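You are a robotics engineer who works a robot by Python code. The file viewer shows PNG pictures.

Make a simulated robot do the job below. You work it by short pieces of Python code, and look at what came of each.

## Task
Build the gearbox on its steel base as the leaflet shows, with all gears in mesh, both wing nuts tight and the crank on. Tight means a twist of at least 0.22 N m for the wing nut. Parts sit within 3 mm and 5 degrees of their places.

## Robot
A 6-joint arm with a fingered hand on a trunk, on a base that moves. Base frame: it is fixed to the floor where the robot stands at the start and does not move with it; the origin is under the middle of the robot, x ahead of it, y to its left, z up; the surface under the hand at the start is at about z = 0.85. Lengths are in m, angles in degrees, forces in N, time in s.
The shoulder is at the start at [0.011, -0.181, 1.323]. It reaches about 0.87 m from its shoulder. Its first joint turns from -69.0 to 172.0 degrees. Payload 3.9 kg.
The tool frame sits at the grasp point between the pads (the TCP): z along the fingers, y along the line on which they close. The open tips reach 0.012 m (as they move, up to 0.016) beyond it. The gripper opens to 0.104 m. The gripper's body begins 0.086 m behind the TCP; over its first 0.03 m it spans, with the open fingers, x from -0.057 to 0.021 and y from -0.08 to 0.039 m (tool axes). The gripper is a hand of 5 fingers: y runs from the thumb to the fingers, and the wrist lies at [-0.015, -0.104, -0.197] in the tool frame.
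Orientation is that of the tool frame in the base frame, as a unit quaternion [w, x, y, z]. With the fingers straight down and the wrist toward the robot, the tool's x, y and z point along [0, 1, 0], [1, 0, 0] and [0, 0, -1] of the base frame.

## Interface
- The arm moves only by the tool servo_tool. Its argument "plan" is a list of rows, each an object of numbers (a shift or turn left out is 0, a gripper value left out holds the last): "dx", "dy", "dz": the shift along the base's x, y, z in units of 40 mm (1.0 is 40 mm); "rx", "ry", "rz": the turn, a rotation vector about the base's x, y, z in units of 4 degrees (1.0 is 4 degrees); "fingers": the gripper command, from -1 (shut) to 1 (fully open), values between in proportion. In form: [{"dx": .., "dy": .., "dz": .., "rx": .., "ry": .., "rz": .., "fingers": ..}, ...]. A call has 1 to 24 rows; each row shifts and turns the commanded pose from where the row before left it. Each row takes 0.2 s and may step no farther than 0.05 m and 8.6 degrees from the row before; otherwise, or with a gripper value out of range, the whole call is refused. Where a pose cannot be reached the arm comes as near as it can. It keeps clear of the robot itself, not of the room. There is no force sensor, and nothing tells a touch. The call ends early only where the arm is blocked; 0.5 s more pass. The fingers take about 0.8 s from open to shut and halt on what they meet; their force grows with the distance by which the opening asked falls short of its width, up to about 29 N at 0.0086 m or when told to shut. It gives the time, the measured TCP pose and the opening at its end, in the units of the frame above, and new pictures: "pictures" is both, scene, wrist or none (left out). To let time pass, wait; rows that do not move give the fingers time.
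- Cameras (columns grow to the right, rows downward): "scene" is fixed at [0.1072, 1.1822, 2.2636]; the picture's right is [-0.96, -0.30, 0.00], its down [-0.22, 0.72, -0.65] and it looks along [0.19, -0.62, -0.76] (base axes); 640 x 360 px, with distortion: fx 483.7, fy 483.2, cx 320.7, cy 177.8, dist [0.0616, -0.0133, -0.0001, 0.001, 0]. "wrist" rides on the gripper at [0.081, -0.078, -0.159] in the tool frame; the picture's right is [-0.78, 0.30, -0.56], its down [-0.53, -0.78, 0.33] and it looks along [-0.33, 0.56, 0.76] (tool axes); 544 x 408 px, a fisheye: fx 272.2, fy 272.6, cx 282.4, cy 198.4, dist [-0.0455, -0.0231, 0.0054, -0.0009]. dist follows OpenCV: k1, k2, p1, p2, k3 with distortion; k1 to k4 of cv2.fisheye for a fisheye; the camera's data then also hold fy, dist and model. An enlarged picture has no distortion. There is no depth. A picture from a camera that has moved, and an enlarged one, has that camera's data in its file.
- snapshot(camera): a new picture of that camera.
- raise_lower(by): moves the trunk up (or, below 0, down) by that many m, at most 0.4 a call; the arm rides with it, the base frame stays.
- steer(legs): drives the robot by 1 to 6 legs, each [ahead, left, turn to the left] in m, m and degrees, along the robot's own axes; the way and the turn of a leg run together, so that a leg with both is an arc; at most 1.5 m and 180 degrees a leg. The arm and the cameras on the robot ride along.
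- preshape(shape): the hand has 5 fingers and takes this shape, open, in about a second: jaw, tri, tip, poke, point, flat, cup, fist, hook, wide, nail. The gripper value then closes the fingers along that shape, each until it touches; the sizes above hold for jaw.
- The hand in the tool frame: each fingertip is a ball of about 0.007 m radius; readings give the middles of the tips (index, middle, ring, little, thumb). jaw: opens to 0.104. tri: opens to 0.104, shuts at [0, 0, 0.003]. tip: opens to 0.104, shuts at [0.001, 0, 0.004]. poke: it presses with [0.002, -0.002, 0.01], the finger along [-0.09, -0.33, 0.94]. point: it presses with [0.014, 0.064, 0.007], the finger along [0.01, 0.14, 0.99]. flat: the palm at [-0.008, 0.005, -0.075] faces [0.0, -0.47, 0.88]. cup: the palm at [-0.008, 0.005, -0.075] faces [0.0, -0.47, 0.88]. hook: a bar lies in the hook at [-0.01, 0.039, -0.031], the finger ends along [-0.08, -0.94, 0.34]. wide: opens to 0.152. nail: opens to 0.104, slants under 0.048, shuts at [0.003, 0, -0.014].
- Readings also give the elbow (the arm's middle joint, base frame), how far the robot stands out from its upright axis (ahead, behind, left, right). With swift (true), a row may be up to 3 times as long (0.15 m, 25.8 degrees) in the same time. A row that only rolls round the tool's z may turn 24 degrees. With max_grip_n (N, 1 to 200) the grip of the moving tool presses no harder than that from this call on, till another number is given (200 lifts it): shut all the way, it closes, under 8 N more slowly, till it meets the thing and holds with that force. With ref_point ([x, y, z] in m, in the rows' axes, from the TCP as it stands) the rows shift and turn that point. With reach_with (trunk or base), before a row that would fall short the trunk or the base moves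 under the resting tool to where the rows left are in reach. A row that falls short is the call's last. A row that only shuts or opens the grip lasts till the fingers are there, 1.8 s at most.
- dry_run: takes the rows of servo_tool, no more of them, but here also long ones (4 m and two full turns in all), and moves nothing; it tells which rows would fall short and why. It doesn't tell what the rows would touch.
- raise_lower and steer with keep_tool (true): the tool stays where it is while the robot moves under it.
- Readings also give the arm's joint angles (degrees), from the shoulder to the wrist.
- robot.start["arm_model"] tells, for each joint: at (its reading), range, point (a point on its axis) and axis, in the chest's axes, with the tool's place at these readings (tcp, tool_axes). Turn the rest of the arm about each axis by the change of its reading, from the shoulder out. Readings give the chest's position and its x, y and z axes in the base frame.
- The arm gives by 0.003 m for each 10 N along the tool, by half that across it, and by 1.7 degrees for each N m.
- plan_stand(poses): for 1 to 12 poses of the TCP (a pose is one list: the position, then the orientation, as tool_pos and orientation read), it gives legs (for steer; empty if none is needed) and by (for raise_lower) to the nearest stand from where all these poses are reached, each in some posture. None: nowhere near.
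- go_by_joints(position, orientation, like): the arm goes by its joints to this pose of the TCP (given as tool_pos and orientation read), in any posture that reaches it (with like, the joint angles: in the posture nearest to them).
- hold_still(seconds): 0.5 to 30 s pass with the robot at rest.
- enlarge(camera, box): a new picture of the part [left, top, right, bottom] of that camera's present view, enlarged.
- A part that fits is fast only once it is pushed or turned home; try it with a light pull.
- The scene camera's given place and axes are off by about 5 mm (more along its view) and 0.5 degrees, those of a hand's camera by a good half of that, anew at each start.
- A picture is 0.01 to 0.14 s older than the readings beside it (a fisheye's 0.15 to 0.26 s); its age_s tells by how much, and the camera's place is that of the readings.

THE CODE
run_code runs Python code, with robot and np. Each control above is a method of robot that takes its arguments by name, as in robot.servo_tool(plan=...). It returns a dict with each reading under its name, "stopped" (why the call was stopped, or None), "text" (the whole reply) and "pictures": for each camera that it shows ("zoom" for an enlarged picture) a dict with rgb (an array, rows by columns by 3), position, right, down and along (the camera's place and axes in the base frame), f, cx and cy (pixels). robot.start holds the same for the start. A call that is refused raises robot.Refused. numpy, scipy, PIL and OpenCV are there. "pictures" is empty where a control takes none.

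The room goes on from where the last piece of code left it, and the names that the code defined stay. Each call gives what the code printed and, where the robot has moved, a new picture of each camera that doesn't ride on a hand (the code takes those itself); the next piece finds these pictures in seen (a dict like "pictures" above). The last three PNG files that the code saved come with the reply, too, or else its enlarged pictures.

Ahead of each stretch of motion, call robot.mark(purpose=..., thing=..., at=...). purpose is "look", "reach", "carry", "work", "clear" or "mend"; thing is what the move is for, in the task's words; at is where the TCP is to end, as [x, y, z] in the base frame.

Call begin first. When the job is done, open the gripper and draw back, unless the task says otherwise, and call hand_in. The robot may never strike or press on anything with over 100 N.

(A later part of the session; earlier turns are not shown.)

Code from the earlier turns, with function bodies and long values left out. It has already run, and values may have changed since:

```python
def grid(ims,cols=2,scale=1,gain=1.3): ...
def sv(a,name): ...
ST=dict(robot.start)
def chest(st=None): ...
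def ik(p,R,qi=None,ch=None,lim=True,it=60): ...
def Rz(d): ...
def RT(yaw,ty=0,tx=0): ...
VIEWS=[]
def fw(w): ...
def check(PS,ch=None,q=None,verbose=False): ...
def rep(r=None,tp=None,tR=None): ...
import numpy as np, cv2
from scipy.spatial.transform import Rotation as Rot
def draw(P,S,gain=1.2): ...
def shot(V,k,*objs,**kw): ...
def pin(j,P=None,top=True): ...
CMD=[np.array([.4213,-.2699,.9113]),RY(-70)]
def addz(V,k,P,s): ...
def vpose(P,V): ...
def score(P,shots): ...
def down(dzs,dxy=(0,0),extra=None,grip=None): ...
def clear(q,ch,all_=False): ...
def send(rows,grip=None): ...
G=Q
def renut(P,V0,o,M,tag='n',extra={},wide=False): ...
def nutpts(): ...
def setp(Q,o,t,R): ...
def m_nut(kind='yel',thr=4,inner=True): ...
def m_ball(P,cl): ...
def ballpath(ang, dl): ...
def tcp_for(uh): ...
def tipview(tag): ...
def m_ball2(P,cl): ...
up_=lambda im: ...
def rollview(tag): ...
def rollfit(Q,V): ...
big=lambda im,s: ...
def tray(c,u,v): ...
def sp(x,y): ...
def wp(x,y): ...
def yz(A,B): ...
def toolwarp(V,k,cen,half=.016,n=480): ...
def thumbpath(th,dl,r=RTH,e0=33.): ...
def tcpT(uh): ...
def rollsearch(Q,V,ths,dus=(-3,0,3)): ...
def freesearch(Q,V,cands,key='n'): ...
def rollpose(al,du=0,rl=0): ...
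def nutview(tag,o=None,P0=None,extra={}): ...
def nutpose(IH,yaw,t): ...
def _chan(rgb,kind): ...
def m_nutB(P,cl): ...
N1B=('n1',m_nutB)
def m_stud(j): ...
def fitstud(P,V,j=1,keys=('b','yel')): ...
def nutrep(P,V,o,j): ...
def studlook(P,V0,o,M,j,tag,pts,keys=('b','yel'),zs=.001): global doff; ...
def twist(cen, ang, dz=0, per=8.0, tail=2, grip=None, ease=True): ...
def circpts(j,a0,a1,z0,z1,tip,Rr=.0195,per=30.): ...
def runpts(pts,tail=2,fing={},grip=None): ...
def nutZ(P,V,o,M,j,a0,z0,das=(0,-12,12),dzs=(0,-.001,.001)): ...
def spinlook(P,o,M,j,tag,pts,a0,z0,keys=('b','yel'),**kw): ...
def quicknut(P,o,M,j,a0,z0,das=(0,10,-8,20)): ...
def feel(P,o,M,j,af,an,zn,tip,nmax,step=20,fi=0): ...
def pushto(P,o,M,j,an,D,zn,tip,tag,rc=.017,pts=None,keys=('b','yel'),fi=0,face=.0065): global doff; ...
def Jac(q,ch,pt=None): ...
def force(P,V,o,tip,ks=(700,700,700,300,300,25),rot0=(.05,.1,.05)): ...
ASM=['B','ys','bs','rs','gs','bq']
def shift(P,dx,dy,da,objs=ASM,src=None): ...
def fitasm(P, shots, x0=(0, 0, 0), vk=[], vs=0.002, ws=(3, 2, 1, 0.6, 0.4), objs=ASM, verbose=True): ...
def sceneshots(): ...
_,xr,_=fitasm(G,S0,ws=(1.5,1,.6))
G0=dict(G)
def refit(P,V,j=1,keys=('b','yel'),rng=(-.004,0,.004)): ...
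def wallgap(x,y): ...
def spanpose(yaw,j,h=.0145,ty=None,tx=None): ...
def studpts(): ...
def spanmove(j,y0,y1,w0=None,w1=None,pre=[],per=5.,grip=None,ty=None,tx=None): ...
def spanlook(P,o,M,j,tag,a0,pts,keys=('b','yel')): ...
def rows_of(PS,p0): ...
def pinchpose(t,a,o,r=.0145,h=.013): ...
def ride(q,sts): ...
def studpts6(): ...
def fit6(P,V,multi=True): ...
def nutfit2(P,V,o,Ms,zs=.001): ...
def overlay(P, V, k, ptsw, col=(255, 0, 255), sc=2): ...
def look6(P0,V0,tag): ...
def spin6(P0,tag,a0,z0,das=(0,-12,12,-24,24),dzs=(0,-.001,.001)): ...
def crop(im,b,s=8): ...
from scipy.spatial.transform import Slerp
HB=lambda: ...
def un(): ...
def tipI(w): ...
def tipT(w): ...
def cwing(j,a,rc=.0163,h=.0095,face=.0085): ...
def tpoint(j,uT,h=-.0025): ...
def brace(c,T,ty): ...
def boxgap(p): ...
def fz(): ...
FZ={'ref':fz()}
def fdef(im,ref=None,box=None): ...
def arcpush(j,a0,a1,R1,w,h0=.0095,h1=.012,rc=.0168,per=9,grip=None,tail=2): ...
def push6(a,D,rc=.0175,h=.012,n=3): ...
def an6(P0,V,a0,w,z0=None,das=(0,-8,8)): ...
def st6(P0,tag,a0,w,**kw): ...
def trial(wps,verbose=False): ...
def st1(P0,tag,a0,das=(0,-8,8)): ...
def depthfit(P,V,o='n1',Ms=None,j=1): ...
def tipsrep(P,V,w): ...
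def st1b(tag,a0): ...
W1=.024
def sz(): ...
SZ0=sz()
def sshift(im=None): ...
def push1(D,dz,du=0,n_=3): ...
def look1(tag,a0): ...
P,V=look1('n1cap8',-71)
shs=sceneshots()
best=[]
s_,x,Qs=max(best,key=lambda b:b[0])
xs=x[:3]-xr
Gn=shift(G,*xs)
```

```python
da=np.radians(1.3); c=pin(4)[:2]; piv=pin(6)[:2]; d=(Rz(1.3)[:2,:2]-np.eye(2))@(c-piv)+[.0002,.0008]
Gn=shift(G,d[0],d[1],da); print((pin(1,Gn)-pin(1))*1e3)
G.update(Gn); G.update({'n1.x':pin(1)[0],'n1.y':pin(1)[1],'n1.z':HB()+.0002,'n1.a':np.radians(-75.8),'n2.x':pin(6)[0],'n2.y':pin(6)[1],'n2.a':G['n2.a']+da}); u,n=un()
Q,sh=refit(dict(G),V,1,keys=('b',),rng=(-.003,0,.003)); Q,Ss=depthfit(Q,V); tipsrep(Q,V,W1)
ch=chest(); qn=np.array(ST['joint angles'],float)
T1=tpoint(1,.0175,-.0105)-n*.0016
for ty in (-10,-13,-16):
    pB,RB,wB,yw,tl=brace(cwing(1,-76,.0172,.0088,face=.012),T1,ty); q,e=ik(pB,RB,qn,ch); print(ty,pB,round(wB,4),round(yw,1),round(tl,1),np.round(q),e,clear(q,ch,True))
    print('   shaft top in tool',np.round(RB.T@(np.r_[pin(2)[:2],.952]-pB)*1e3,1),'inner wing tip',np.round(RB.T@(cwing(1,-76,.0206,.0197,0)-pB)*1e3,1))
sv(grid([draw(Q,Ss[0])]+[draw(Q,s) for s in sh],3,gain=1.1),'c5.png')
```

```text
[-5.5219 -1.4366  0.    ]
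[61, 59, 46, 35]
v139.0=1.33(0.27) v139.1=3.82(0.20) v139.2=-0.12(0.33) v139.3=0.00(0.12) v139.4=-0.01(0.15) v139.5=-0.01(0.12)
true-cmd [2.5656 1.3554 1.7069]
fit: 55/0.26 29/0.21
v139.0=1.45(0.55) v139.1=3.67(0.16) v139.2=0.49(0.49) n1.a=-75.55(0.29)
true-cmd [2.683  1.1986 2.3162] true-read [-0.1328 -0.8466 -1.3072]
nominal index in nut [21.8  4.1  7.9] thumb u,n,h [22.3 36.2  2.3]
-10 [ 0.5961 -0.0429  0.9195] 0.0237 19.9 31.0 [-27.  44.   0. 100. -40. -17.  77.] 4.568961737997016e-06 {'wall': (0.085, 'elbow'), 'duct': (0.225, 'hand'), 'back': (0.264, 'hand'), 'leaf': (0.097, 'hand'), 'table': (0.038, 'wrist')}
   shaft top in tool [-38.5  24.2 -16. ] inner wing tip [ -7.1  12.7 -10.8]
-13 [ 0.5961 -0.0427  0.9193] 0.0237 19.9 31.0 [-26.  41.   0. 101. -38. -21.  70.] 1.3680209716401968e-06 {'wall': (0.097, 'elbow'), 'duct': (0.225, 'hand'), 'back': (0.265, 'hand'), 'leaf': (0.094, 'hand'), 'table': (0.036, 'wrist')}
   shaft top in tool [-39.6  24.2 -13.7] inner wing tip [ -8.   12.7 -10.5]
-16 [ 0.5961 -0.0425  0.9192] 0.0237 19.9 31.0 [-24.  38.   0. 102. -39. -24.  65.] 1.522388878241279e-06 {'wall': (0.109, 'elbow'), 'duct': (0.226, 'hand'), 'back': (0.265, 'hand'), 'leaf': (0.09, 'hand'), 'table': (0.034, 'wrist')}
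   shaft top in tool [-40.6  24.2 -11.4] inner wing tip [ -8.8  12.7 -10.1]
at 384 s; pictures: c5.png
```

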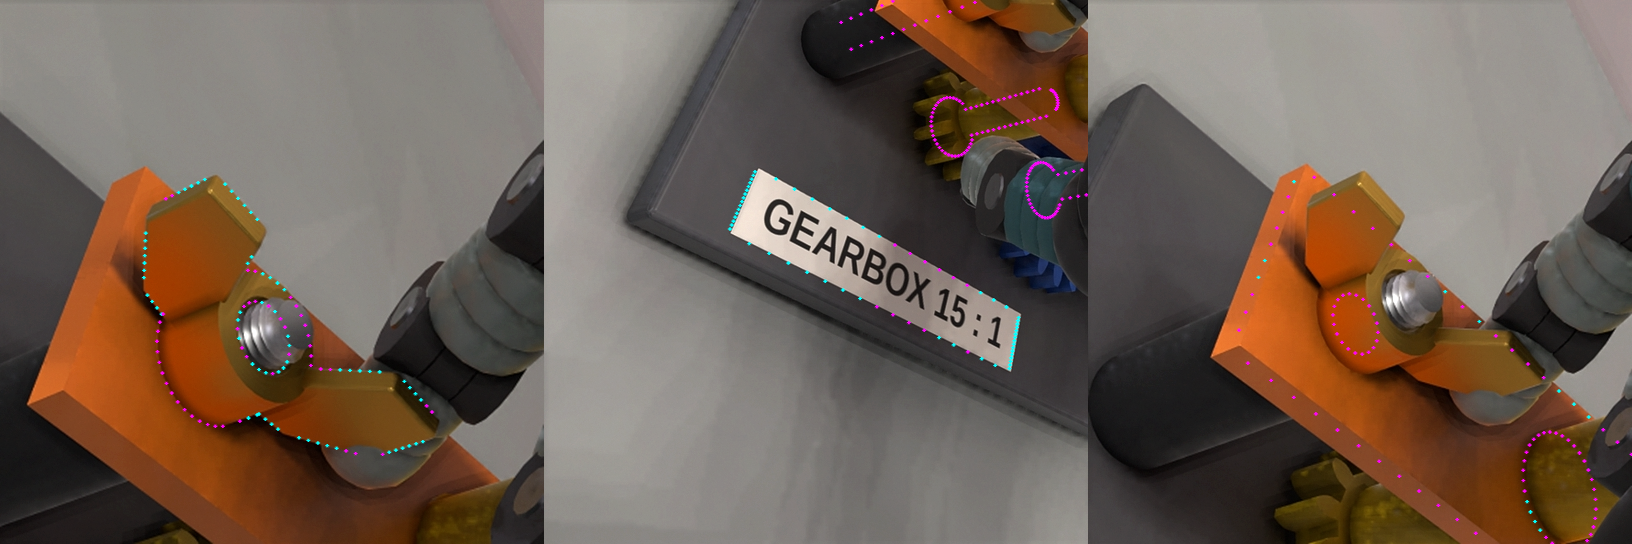

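```python
Pg,Vg=dict(Q),V; doff=np.array([-.0004,.0022,.0012])
pB,RB,wB,yw,tl=brace(cwing(1,-76,.0172,.0088,face=.012),T1,-14)
p0,R0_=CMD[0].copy(),CMD[1].copy(); sl=Slerp([0,1],Rot.from_matrix([R0_,RB])); pe=pB-doff
p1=p0-n*.0085+[0,0,.0035]
PS=[(p0-n*.004+[0,0,.002],R0_),(p1,sl(.08).as_matrix())]+[(p1+(pe-p1)*f+[0,0,.002*np.sin(np.pi*f)],sl(g).as_matrix()) for f,g in [(.2,.28),(.45,.52),(.7,.76),(.9,.93),(1,1)]]
for (p,R),w_ in zip(PS,[.03]+[.036]*6): print('thumb gap %.1f index gap %.1f'%(boxgap(p+doff+R@tipT(w_))*1e3,boxgap(p+doff+R@tipI(w_))*1e3),'index in nut',np.round(Rz(75.6)@(p+doff+R@tipI(w_)-np.r_[pin(1)[:2],HB()])*1e3,1))
assert check(PS); rows=rows_of(PS,CMD); rows[0]['fingers']=fw(.030); rows[1]['fingers']=fw(.036)
robot.mark(purpose='mend',thing='wing nut 1',at=[float(x) for x in pB])
r,ok=send(rows+[{'dz':0}]*2,grip=24)
if ok: CMD[:]=PS[-1]
rep(r,*CMD)
P,V=st1b('n1hook',-75.6); Q,Ss=depthfit(P,V); tipsrep(Q,V,.036); tipsrep(Q,V,wB)
```

```text
thumb gap 13.7 index gap 2.5 index in nut [19.   8.3  9.4]
thumb gap 12.0 index gap 5.2 index in nut [18.2 15.6 12.2]
thumb gap 10.3 index gap 6.4 index in nut [17.9 16.2 13.4]
thumb gap 8.4 index gap 7.2 index in nut [17.6 16.7 14.2]
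thumb gap 6.4 index gap 6.9 index in nut [17.2 17.  13.8]
thumb gap 5.8 index gap 5.6 index in nut [16.9 17.2 12.6]
thumb gap 6.1 index gap 4.7 index in nut [16.8 17.3 11.7]
check: err 0.0000 margin 30 maxstep 13 (0.034, 'table:wrist') [-25.  40.   0. 101. -40. -21.  70.]
t=386.3 p=[ 0.5948 -0.0443  0.9178] yaw=15.49 z_axis=[ 0.5563 -0.0989 -0.8251] w=0.0337 err_mm=[-1.7  0.5 -0.3] err_deg=[-0.33  0.27  0.05]
[58, 56, 51, 49]
v140.0=1.56(0.32) v140.1=1.65(0.26) v140.2=-0.17(0.25) v140.3=-0.03(0.11) v140.4=0.00(0.15) v140.5=-0.04(0.13)
true-cmd [-0.4892  1.5007 -0.0487]
[36, 35, 33, 30] nut vs stud top [ -0.03  -0.11 -14.64] dir -78.7
give [-0.1 -0.7 -1.2] index in nut [16.4 17.8 10.5] thumb u,n,h [ 18.1  28.5 -14.5] [-0.0003  0.0246  0.0038] [ 0.     -0.025   0.0033] 0.0337
fit: 54/0.33 38/0.29
v140.0=1.23(0.66) v140.1=1.89(0.20) v140.2=0.32(0.25) n1.a=-79.08(0.43)
true-cmd [-0.825   1.7364  0.4428] true-read [0.8574 1.2127 0.73  ]
nominal index in nut [16.  17.8 10.6] thumb u,n,h [ 17.7  28.8 -13.9]
nominal index in nut [16.8 12.6  7.5] thumb u,n,h [ 17.9  23.5 -10.8]
at 386 s; pictures: scene, a140.png
```

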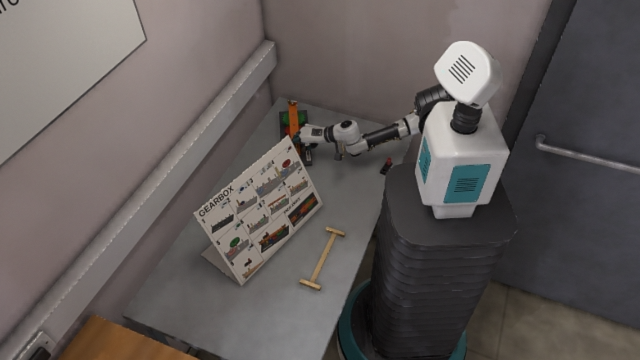

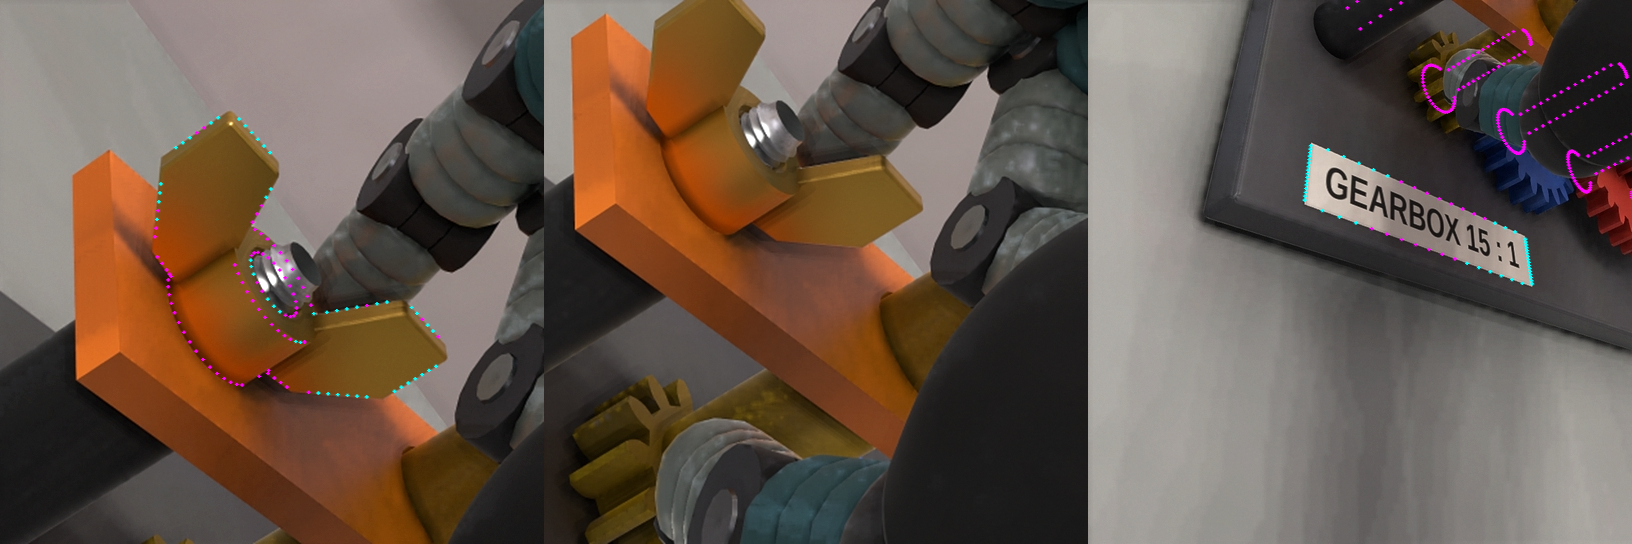

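```python
Pg,Vg=dict(Q),V; doff=vpose(Q,V)[0]-CMD[0]
robot.mark(purpose='work',thing='wing nut 1',at=[float(x) for x in CMD[0]+[0,0,.0012]])
r=down([.0013],dxy=tuple(float(x) for x in (.0008*u)[:2]),extra=[{'fingers':fw(.028)},{'fingers':fw(.022)},{'fingers':fw(.017)},{'fingers':fw(.012)},{'dz':0},{'dz':0},{'dz':0}])
P,V=st1b('n1sq24',-79); Q,Ss=depthfit(P,V)
```

```text
t=389.5 p=[ 0.5961 -0.0439  0.9238] yaw=15.66 z_axis=[ 0.5594 -0.0934 -0.8236] w=0.0133 err_mm=[-0.7  1.7  4.4] err_deg=[-0.11  0.08  0.3 ]
[49, 49, 45, 41]
v141.0=-0.19(0.43) v141.1=2.10(0.27) v141.2=0.72(0.35) v141.3=-0.02(0.12) v141.4=-0.02(0.14) v141.5=-0.01(0.14)
true-cmd [-1.0155  3.7744  5.1141]
[13, 11, 6, 3] nut vs stud top [  0.    -0.01 -15.  ] dir -72.3
give [-0.2  2.   4.7] index in nut [16.9  7.1 11.9] thumb u,n,h [17.2 11.9  7.9] [0.     0.0141 0.0039] [-0.0016 -0.0029 -0.0019] 0.0133
fit: 40/0.41 14/0.30
v141.0=0.12(1.00) v141.1=2.04(0.29) v141.2=1.34(0.46) n1.a=-72.20(0.57)
true-cmd [-0.7099  3.713   5.7378] true-read [-0.0278  2.0475  1.325 ]
at 389 s; pictures: scene, a141.png
```

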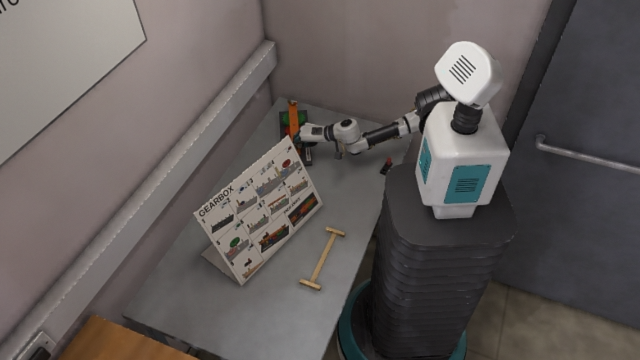

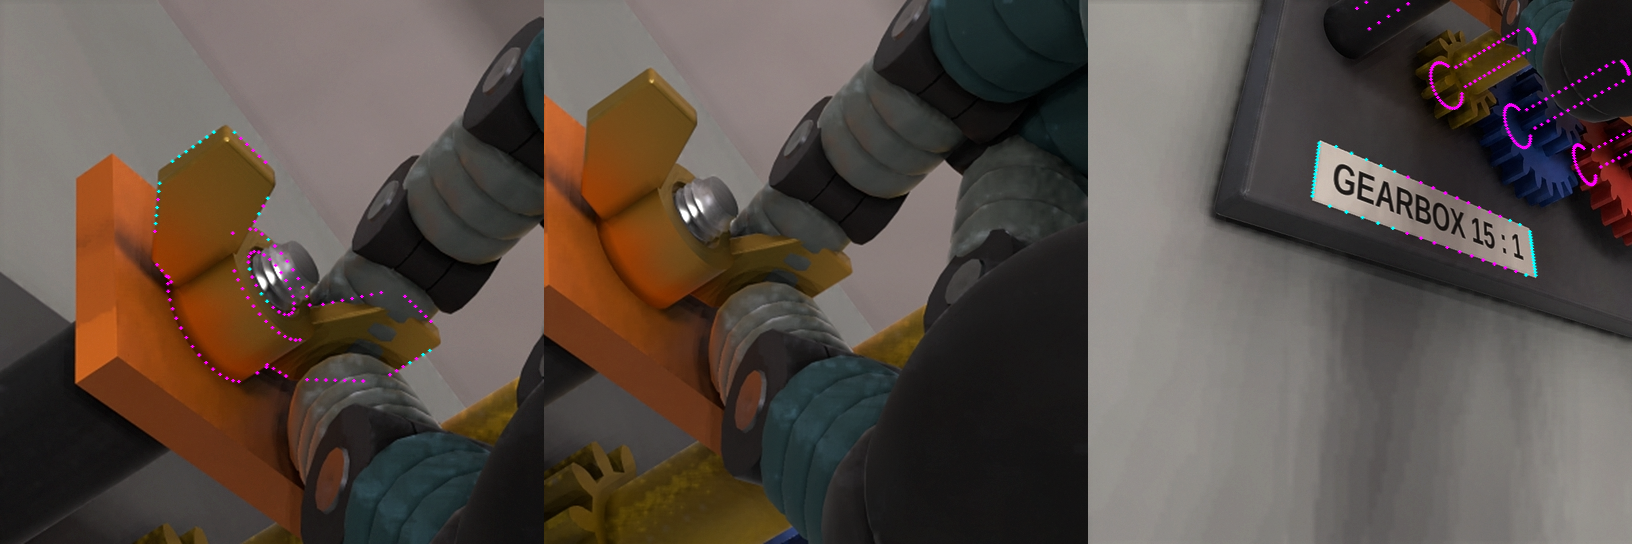

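```python
Pg,Vg=dict(Q),V; doff=np.array([-.0005,.0020,.0010])
R1p=RT(19,-12,-10); c=cwing(1,-72.3,.0175,.0255,face=.0085); pe=c-R1p@tipI(W1)-doff; p0,R0_=CMD[0].copy(),CMD[1].copy(); sl=Slerp([0,1],Rot.from_matrix([R0_,R1p])); print((pe-p0)*1e3)
p1=p0+[0,0,.009]
PS=[(p0+[0,0,.0045],R0_),(p1,sl(.05).as_matrix())]+[(p1+(pe-p1)*np.array([f,f,g]),sl(f).as_matrix()) for f,g in [(.25,.35),(.5,.65),(.75,.9),(.93,1),(1,1)]]
for (p,R),w_ in zip(PS,[.018]+[W1]*6): print('thumb gap %.1f'%(boxgap(p+doff+R@tipT(w_))*1e3),'index in nut',np.round(Rz(72.3)@(p+doff+R@tipI(w_)-np.r_[pin(1)[:2],HB()])*1e3,1))
assert check(PS); rows=rows_of(PS,CMD); rows[0]['fingers']=fw(.018); rows[1]['fingers']=fw(W1)
robot.mark(purpose='mend',thing='wing nut 1',at=[float(x) for x in pe])
r,ok=send(rows+[{'dz':0}]*2)
if ok: CMD[:]=PS[-1]
rep(r,*CMD)
P,V=look1('n1top',-72.3); FZ['ref1']=FZ[V['id']]; SZ0=sz()
```

```text
[-3.6527 -0.4677 22.6016]
thumb gap -3.6 index in nut [19.   8.5 12.7]
thumb gap -0.8 index in nut [18.8 11.2 18.4]
thumb gap 3.1 index in nut [18.6 10.7 21.8]
thumb gap 8.4 index in nut [18.2 10.1 24.2]
thumb gap 13.4 index in nut [17.9  9.4 25.9]
thumb gap 16.2 index in nut [17.6  8.8 26. ]
thumb gap 16.8 index in nut [17.5  8.5 25.5]
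check: err 0.0000 margin 28 maxstep 15 (0.04, 'table:wrist') [-19.  50.   0. 116.  15. -50.  29.]
t=391.4 p=[ 0.5933 -0.0446  0.9424] yaw=20.47 z_axis=[ 0.2315 -0.139  -0.9629] w=0.0212 err_mm=[0.2 1.4 0.4] err_deg=[-0.21  0.02  0.39]
[59, 57, 57, 43]
v142.0=1.12(0.30) v142.1=1.12(0.21) v142.2=-0.01(0.32) v142.3=-0.08(0.12) v142.4=-0.03(0.15) v142.5=0.02(0.14)
true-cmd [0.1803 2.4871 0.2056]
[33, 32, 31] nut vs stud top [  0.04   0.04 -14.54] dir -72.6
fit: 51/0.45 39/0.42
v142.0=0.63(0.46) v142.1=1.15(0.18) v142.2=0.89(0.49) n1.a=-72.49(0.22)
true-cmd [-0.3079  2.5192  1.1053] true-read [-0.4785  1.086   0.694 ]
nominal index in nut [16.9  8.9 25.3] thumb u,n,h [17.4 29.9 20. ]
give u,n,z [-0.4 -0.4  0.1] finger px (array([-4, 10]), 1.0) [0.0, 0.019, 0.0046] [-0.0001, -0.0204, 0.0024] 0.0212 [0.0261, 0.1959, 1.3225]
at 391 s; pictures: scene, a142.png
```

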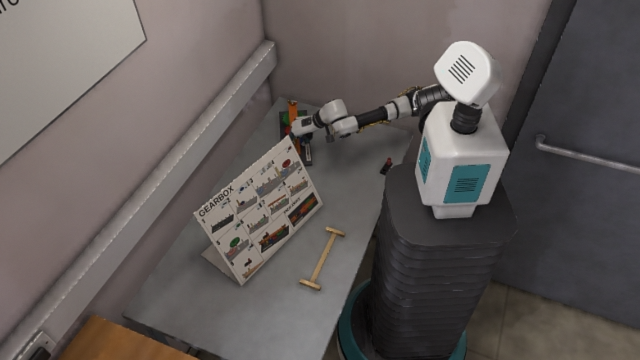

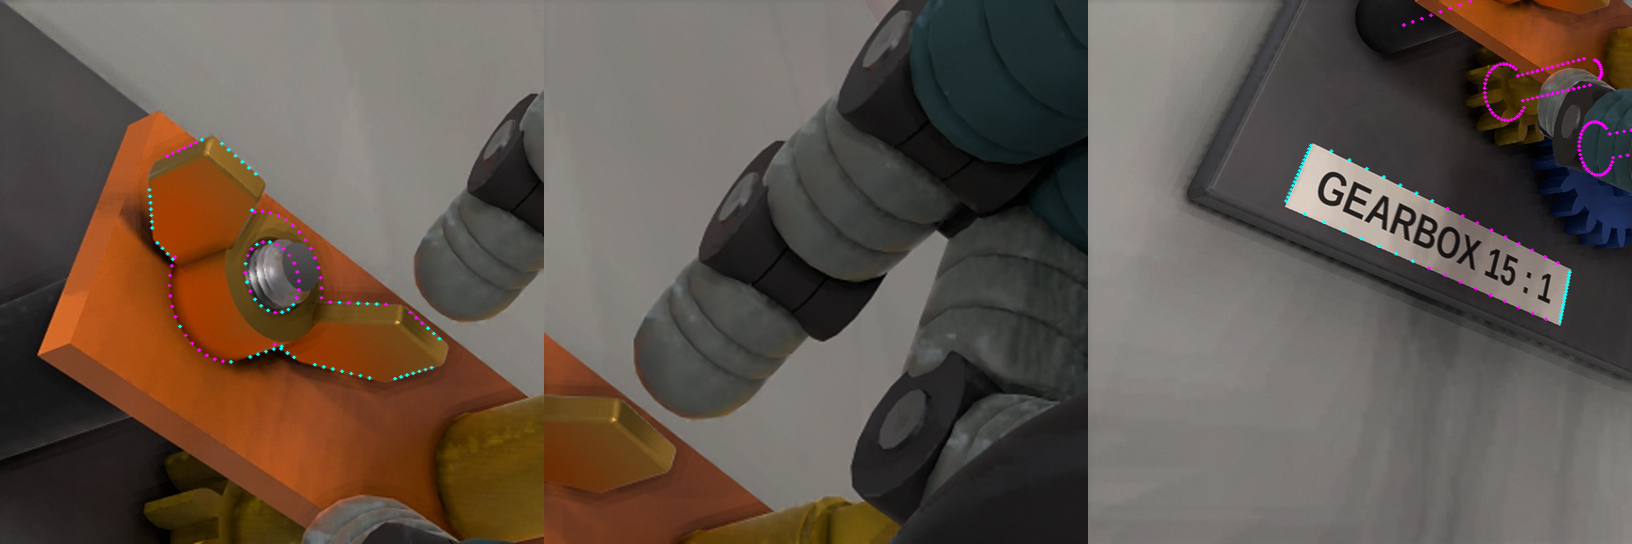

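```python
Pg,Vg=dict(P),V
addz(V,'tip',vpose(P,V)[0]+vpose(P,V)[1]@tipI(W1),.014)
def m_ball(P,cl):
    v=cl/np.linalg.norm(cl); a=np.cross(v,[0,0,1.]); a/=np.linalg.norm(a); b=np.cross(v,a); t=np.linspace(0,2*np.pi,48,endpoint=False); N=np.outer(np.cos(t),a)+np.outer(np.sin(t),b)
    return [dict(name='s',g=(N*.007,N),kind='org',pol=1,thr=4)]
tp,Rv=vpose(P,V); c=tp+Rv@tipI(W1); Q=dict(P); Q.update({'ba.x':c[0],'ba.y':c[1],'ba.z':c[2],'ba.a':0,'ba.rx':0,'ba.ry':0})
S=shot(V,'tip',('ba',m_ball)); im=draw(Q,S)
Q2=dict(Q); c2=tp+Rv@np.array(ST['fingertips'][0]); Q2.update({'ba.x':c2[0],'ba.y':c2[1],'ba.z':c2[2]}); sv(grid([im,draw(Q2,S)],2),'ball.png')
```

```text
at 391 s; pictures: ball.png
```

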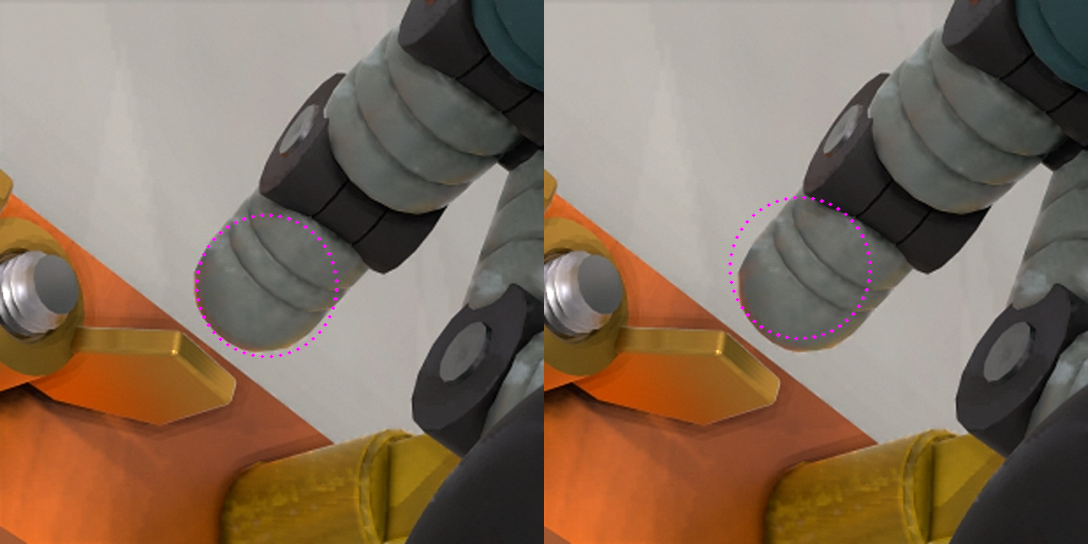

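```python
doff=vpose(P,V)[0]-CMD[0]; a=np.radians(-72.5); er=np.array([np.cos(a),np.sin(a),0]); en=np.array([np.sin(a),-np.cos(a),0])
C1=CMD[0]+en*.0029+er*.0006-[0,0,.0013]
def push2(Dn,Dz,dr=0,n_=3,pre=[],grip=None):
    p=C1+en*Dn+er*dr-[0,0,Dz]; s=pre[-1] if pre else CMD[0]
    return runpts(list(pre)+[s+(p-s)*f for f in np.linspace(0,1,n_+1)[1:]],tail=2,grip=grip)
robot.mark(purpose='work',thing='wing nut 1',at=[float(x) for x in C1+en*.006])
r=push2(.006,.0075,pre=[C1.copy()],grip=200)
P,V=look1('n1top1',-73)
sv(np.concatenate([SZ0,sz()],1),'sz5.png')
```

```text
check: err 0.0000 margin 28 maxstep 2 (0.071, 'wall:elbow') [-22.  52.   0. 116.  13. -47.  32.]
t=393.1 p=[ 0.5866 -0.0466  0.9359] yaw=20.57 z_axis=[ 0.2355 -0.1367 -0.9622] w=0.0244 err_mm=[1.8 2.7 2.7] err_deg=[-0.1  -0.21  0.51]
[65, 64, 58, 57]
v143.0=-0.73(0.31) v143.1=2.48(0.20) v143.2=-1.38(0.32) v143.3=0.05(0.12) v143.4=-0.01(0.14) v143.5=0.00(0.13)
true-cmd [1.5758 3.6128 2.5697]
[22, 19, 19] nut vs stud top [ -0.06  -0.03 -14.7 ] dir -72.2
fit: 54/0.25 36/0.14
v143.0=-1.06(0.69) v143.1=2.57(0.22) v143.2=-0.35(0.68) n1.a=-72.70(0.34)
true-cmd [1.2422 3.7012 3.5899] true-read [-0.5361  1.0195  0.8786]
nominal index in nut [16.8  1.9 19.1] thumb u,n,h [16.8 36.8 13.6]
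give u,n,z [-0.5 -1.9  2.5] finger px (array([ 18, -21]), 0.99) [-0.0008, 0.0224, 0.0054] [-0.0001, -0.0204, 0.0024] 0.0244 [0.0261, 0.1959, 1.3225]
at 393 s; pictures: scene, a143.png, sz5.png
```

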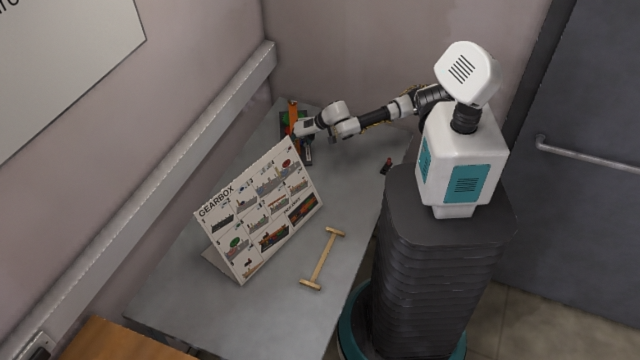

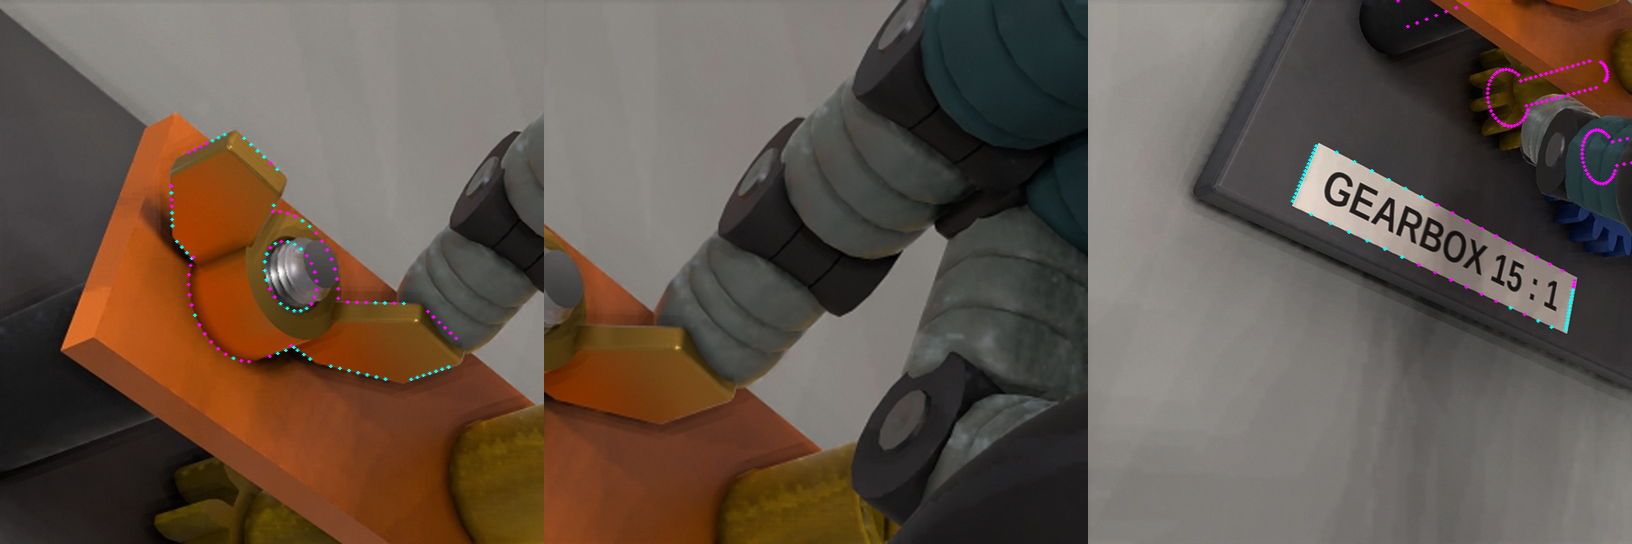

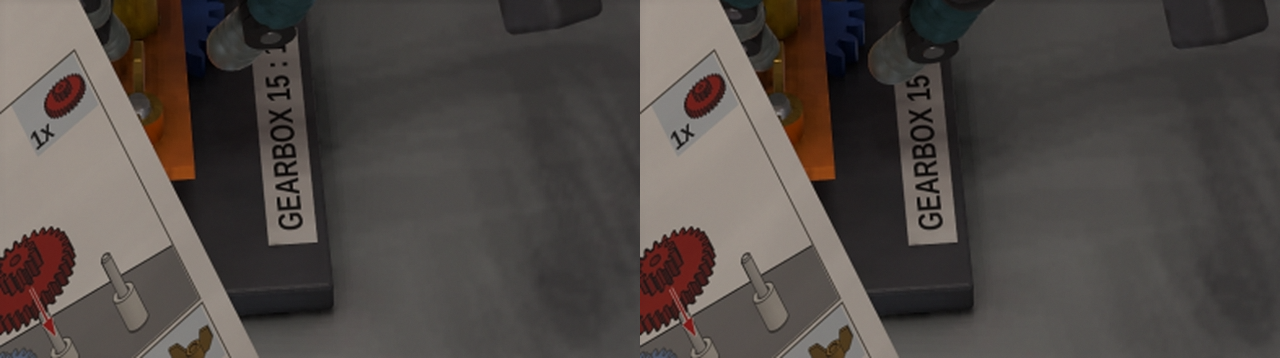

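```python
r=push2(.012,.0145,dr=.0005)
P,V=look1('n1top2',-74)
sv(np.concatenate([SZ0,sz()],1),'sz6.png')
```

```text
check: err 0.0000 margin 28 maxstep 1 (0.069, 'wall:elbow') [-24.  52.   0. 116.  12. -46.  33.]
t=394.7 p=[ 0.5841 -0.0477  0.9324] yaw=20.82 z_axis=[ 0.2466 -0.134  -0.9598] w=0.0245 err_mm=[4.9 3.9 6.2] err_deg=[-0.02 -0.83  0.82]
[49, 47, 45, 32]
v144.0=1.09(0.31) v144.1=1.47(0.19) v144.2=-0.43(0.32) v144.3=-0.02(0.13) v144.4=-0.01(0.14) v144.5=0.02(0.13)
true-cmd [4.6235 5.1753 6.3438]
[26, 24, 21] nut vs stud top [ -0.    -0.07 -14.69] dir -72.6
fit: 60/0.32 36/0.28
v144.0=0.89(0.68) v144.1=1.56(0.20) v144.2=0.41(0.63) n1.a=-72.79(0.35)
true-cmd [4.4163 5.2577 7.1771] true-read [-0.434   1.3949  0.9658]
nominal index in nut [16.7 -0.6 15.9] thumb u,n,h [16.7 39.3 10. ]
give u,n,z [-0.8 -5.4  6.1] finger px (array([ 17, -30]), 0.99) [-0.0012, 0.0242, 0.0046] [-0.0001, -0.0204, 0.0024] 0.0245 [0.0261, 0.1959, 1.3225]
at 395 s; pictures: scene, a144.png, sz6.png
```

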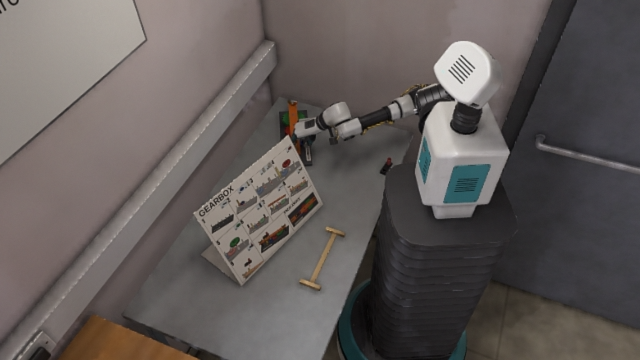

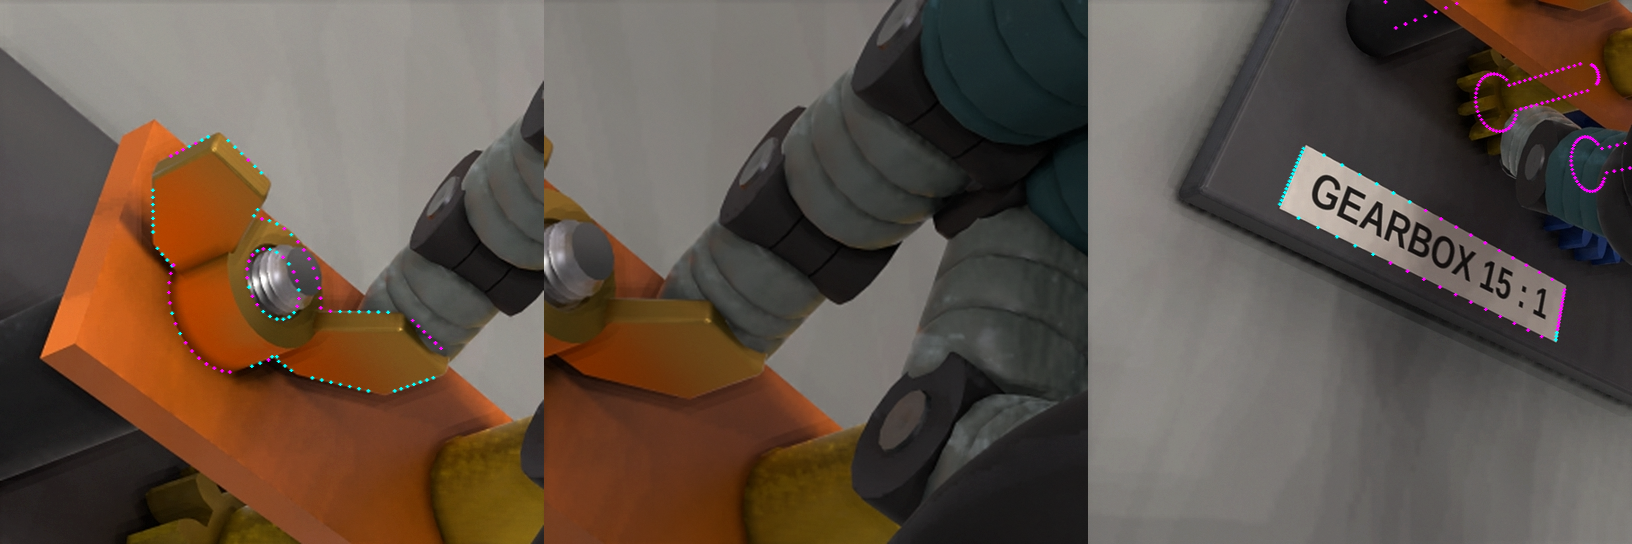

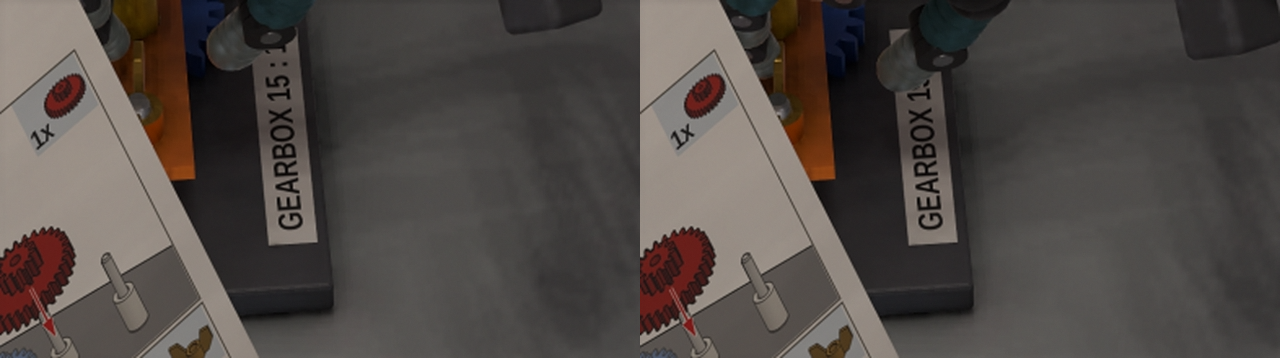

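```python
r=push2(.017,.0205,dr=.001)
P,V=look1('n1top3',-76)
sv(np.concatenate([SZ0,sz()],1),'sz7.png')
```

```text
check: err 0.0000 margin 28 maxstep 2 (0.068, 'wall:elbow') [-25.  51.   0. 115.  11. -44.  34.]
t=396.2 p=[ 0.5799 -0.0513  0.9268] yaw=20.50 z_axis=[ 0.2453 -0.1364 -0.9598] w=0.0227 err_mm=[5.3 2.2 6.6] err_deg=[-0.08 -0.79  0.49]
[17, 13, 12, 12]
v145.0=3.87(0.65) v145.1=5.36(0.50) v145.2=1.24(0.64) v145.3=-0.03(0.13) v145.4=-0.01(0.15) v145.5=0.01(0.15)
true-cmd [8.7975 8.5965 6.8289]
[8, 8, 6] nut vs stud top [ -0.06  -0.13 -16.09] dir -86.3
fit: 13/0.33 10/0.23
v145.0=-0.67(1.96) v145.1=7.73(0.89) v145.2=6.27(1.55) n1.a=-86.35(0.93)
true-cmd [ 4.2582 10.9683 11.8553] true-read [-1.0103  8.7251  5.244 ]
nominal index in nut [12.4 -1.1 14.6] thumb u,n,h [11.4 42.3  8.7]
give u,n,z [-6.1 -7.4 10.7] finger px (array([-9, -2]), 0.98) [0.0001, 0.0172, 0.0023] [-0.0001, -0.0204, 0.0024] 0.0227 [0.0261, 0.1961, 1.3225]
at 396 s; pictures: scene, a145.png, sz7.png
```

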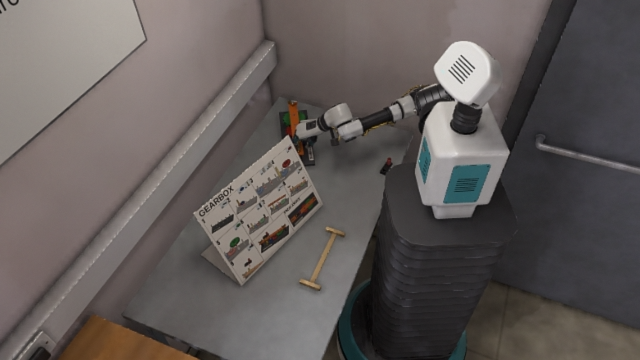

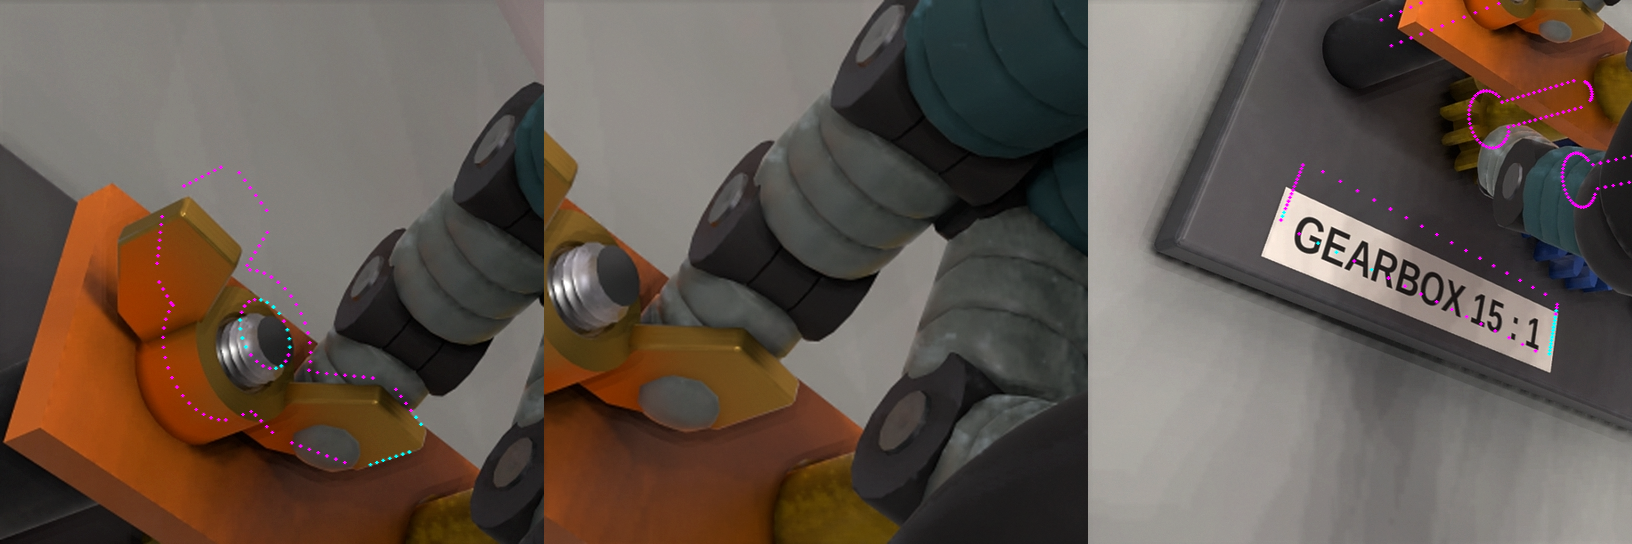

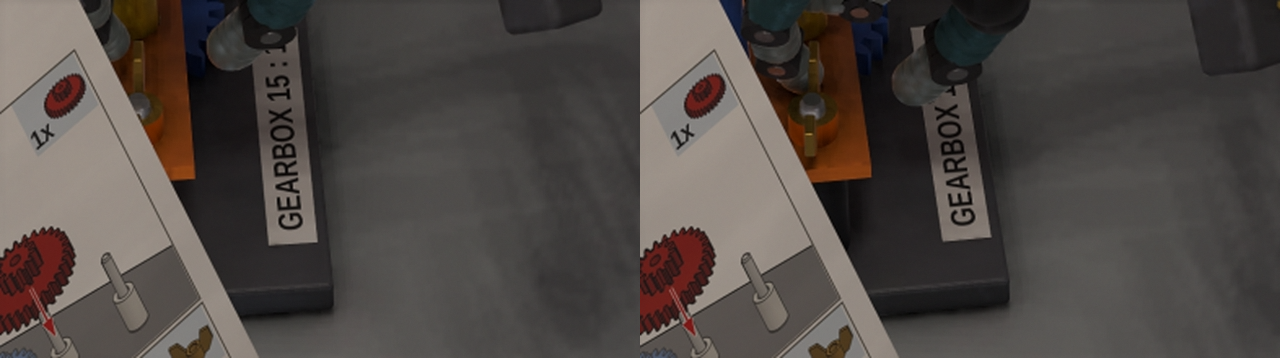

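```python
G2=dict(G); shs=sceneshots(); best=[]
for da in (.03,.04,.05):
    c=pin(4)[:2]; piv=pin(6)[:2]; d=(Rz(np.degrees(da))[:2,:2]-np.eye(2))@(c-piv)
    Qs,x,s_=fitasm(dict(G),shs,x0=(d[0]+xr[0],d[1]+xr[1],da),ws=(3,1.5,1,.6,.4)); best.append((s_,x,Qs))
s_,x,Qs=max(best,key=lambda b:b[0]); score(Qs,shs); xs=x[:3]-xr; print('shift',xs[:2]*1e3,np.degrees(xs[2]))
Gn=shift(G,*xs); print('stud1 moved',(pin(1,Gn)-pin(1))*1e3,'stud6',(pin(6,Gn)-pin(6))*1e3,'total',(pin(1,Gn)-pin(1,G0))*1e3,np.degrees(Gn['B.a']-G0['B.a']))
sv(grid([draw(Qs,s) for s in shs],3),'sc7.png')
G.update(Gn); G.update({'n1.x':pin(1)[0],'n1.y':pin(1)[1],'n2.x':pin(6)[0],'n2.y':pin(6)[1],'n2.a':G['n2.a']+xs[2]}); u,n=un()
Q,sh=refit(dict(G),V,1,keys=('b',),rng=(-.004,0,.004)); Q,S=nutZ(Q,V,'n1',N1B,1,-72,pin(1)[2]-.0145,das=(0,-6,-12,6),dzs=(0,)); Q,Ss=depthfit(Q,V); tipsrep(Q,V,W1); print('row',np.degrees(G['B.a']))
sv(grid([draw(Q,Ss[0])]+[draw(Q,s) for s in sh],3,gain=1.1),'c6.png')
```

```text
shift mm [-5.65 -0.58] deg 2.27 view [] [(49, 0.34), (183, 0.24), (16, 0.25)]
shift mm [-5.65 -0.58] deg 2.27 view [] [(48, 0.34), (181, 0.23), (15, 0.26)]
shift mm [-5.65 -0.58] deg 2.28 view [] [(48, 0.34), (180, 0.23), (16, 0.23)]
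shift [-5.0559 -0.8239] 2.34415102357329
stud1 moved [-10.6595  -3.2223   0.    ] stud6 [-0.4758  1.1365  0.    ] total [-23.8252  -7.7441   0.    ] 5.406295136896761
[61, 59, 59, 44]
v145.0=0.17(0.28) v145.1=1.92(0.21) v145.2=0.51(0.36) v145.3=0.01(0.12) v145.4=0.01(0.15) v145.5=-0.02(0.12)
true-cmd [5.0953 5.1513 6.0922]
[23, 22, 21, 20] nut vs stud top [ -0.03  -0.03 -14.44] dir -72.6
fit: 59/0.36 29/0.35
v145.0=0.09(0.48) v145.1=1.86(0.17) v145.2=0.98(0.42) n1.a=-73.27(0.25)
true-cmd [5.0213 5.0943 6.5647] true-read [-0.2472  2.8511 -0.0465]
nominal index in nut [17.6  6.3  9.3] thumb u,n,h [16.8 33.4  3.4]
row -65.65609651787156
at 396 s; pictures: sc7.png, c6.png
```

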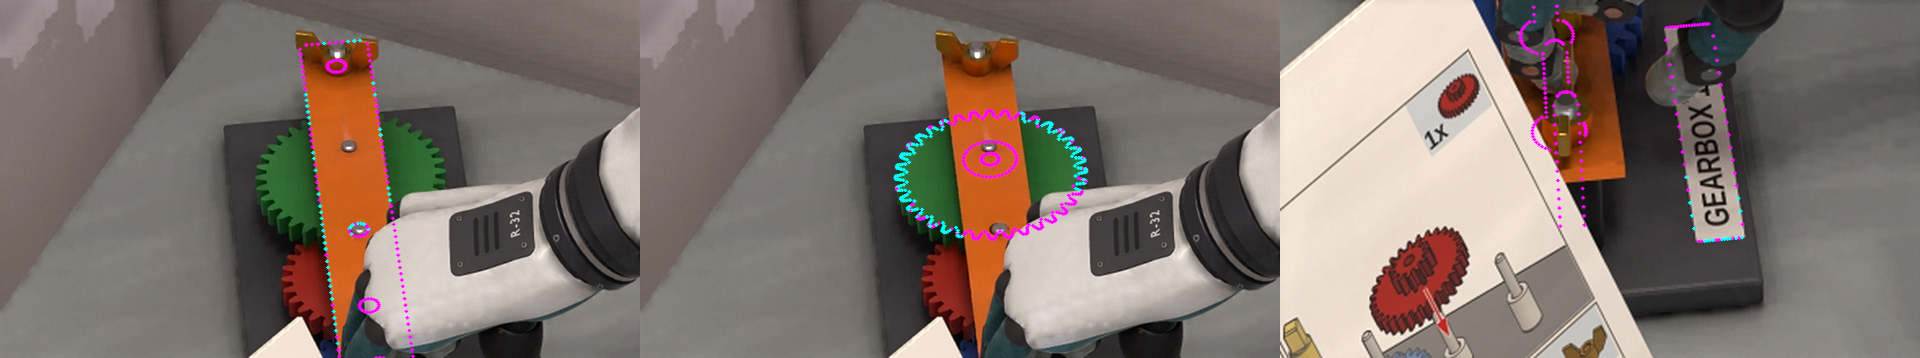

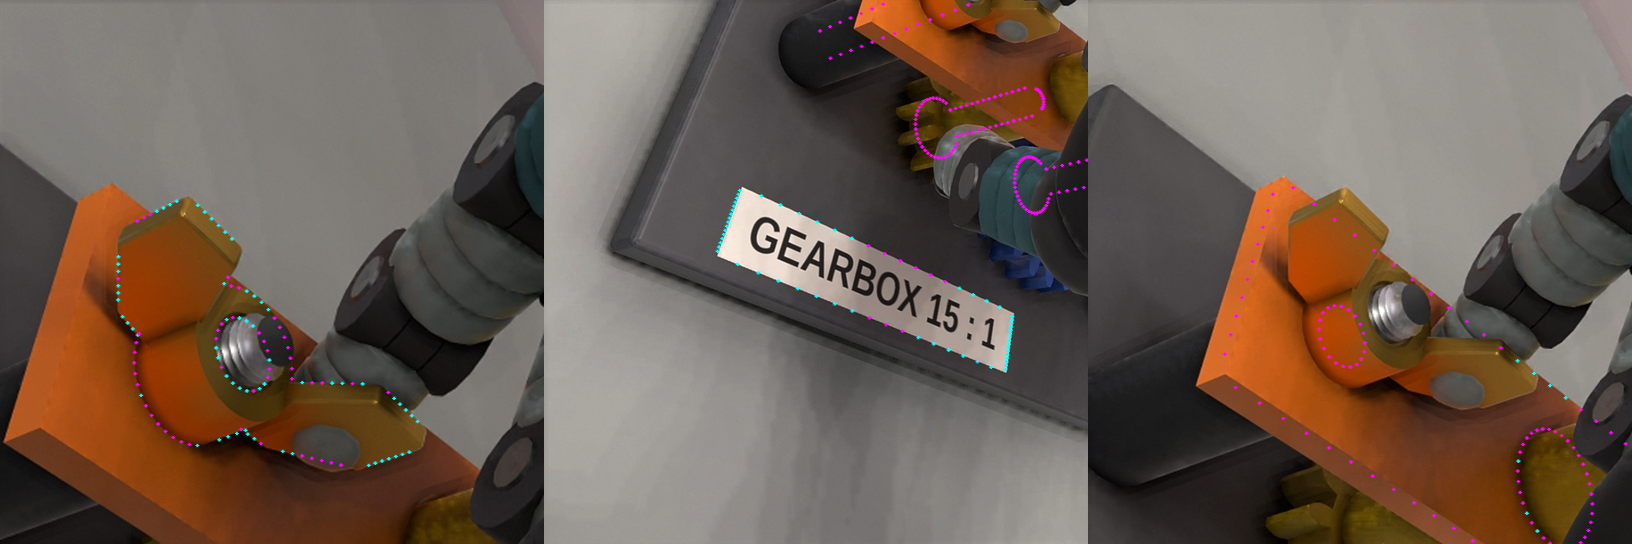

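```python
Pg,Vg=dict(Q),V; G['n1.a']=Q['n1.a']
def ballov(Vx,Px,ctool,k='n',r_=.0063):
    tp,Rv=vpose(Px,Vx); c=tp+Rv@np.array(ctool); Qx=dict(Px); Qx.update({'ba.x':c[0],'ba.y':c[1],'ba.z':c[2],'ba.a':0,'ba.rx':0,'ba.ry':0})
    def mb(P,cl):
        v=cl/np.linalg.norm(cl); a=np.cross(v,[0,0,1.]); a/=np.linalg.norm(a); b=np.cross(v,a); t=np.linspace(0,2*np.pi,40,endpoint=False); N=np.outer(np.cos(t),a)+np.outer(np.sin(t),b)
        return [dict(name='s',g=(N*r_,N),kind='org',pol=1,thr=4)]
    return draw(Qx,shot(Vx,k,('ba',mb)))
print([(v['id'],v['tag']) for v in VIEWS[108:120]])
ims=[ballov(VIEWS[142],{},(-.0015,.0180,.0044),'tip')]
for y in (.004,.006,.008): ims.append(ballov(VIEWS[114],{},(-.0005,y,.003)))
ims+= [ballov(VIEWS[118],{},(-.0005,.006,.003)),ballov(VIEWS[145],{},(-.0005,.0155,.003))]
sv(grid(ims,3),'pen.png')
```

```text
[(108, 'span 1'), (109, 'hold'), (110, 'n2pre'), (111, 'n2at'), (112, 'n'), (113, 'n'), (114, 'n'), (115, 'n2s6'), (116, 'n2s6b'), (117, 'n2s6c'), (118, 'n2s6d'), (119, 'n2spin1')]
Traceback (most recent call last):
  File "code289", line 10, in <module>
    ims=[ballov(VIEWS[142],{},(-.0015,.0180,.0044),'tip')]
         ~~~~~~^^^^^^^^^^^^^^^^^^^^^^^^^^^^^^^^^^^^^^^^^^
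  File "code289", line 8, in ballov
    return draw(Qx,shot(Vx,k,('ba',mb)))
  File "code82", line 3, in elems
    c=c or camof(P,S); out=[]
           ~~~~~^^^^^
KeyError: 'he0'
at 396 s; pictures: none, as the robot has not moved
```

```python
Gc={k:v for k,v in G.items() if not k.startswith('v')}
ims=[ballov(VIEWS[142],Gc,(-.0015,.0180,.0044),'tip')]
for y in (.004,.006,.008): ims.append(ballov(VIEWS[114],Gc,(-.0005,y,.003)))
ims+= [ballov(VIEWS[118],Gc,(-.0005,.006,.003)),ballov(VIEWS[145],Gc,(-.0005,.0155,.003))]
sv(grid(ims,3),'pen.png')
```

```text
at 396 s; pictures: pen.png
```

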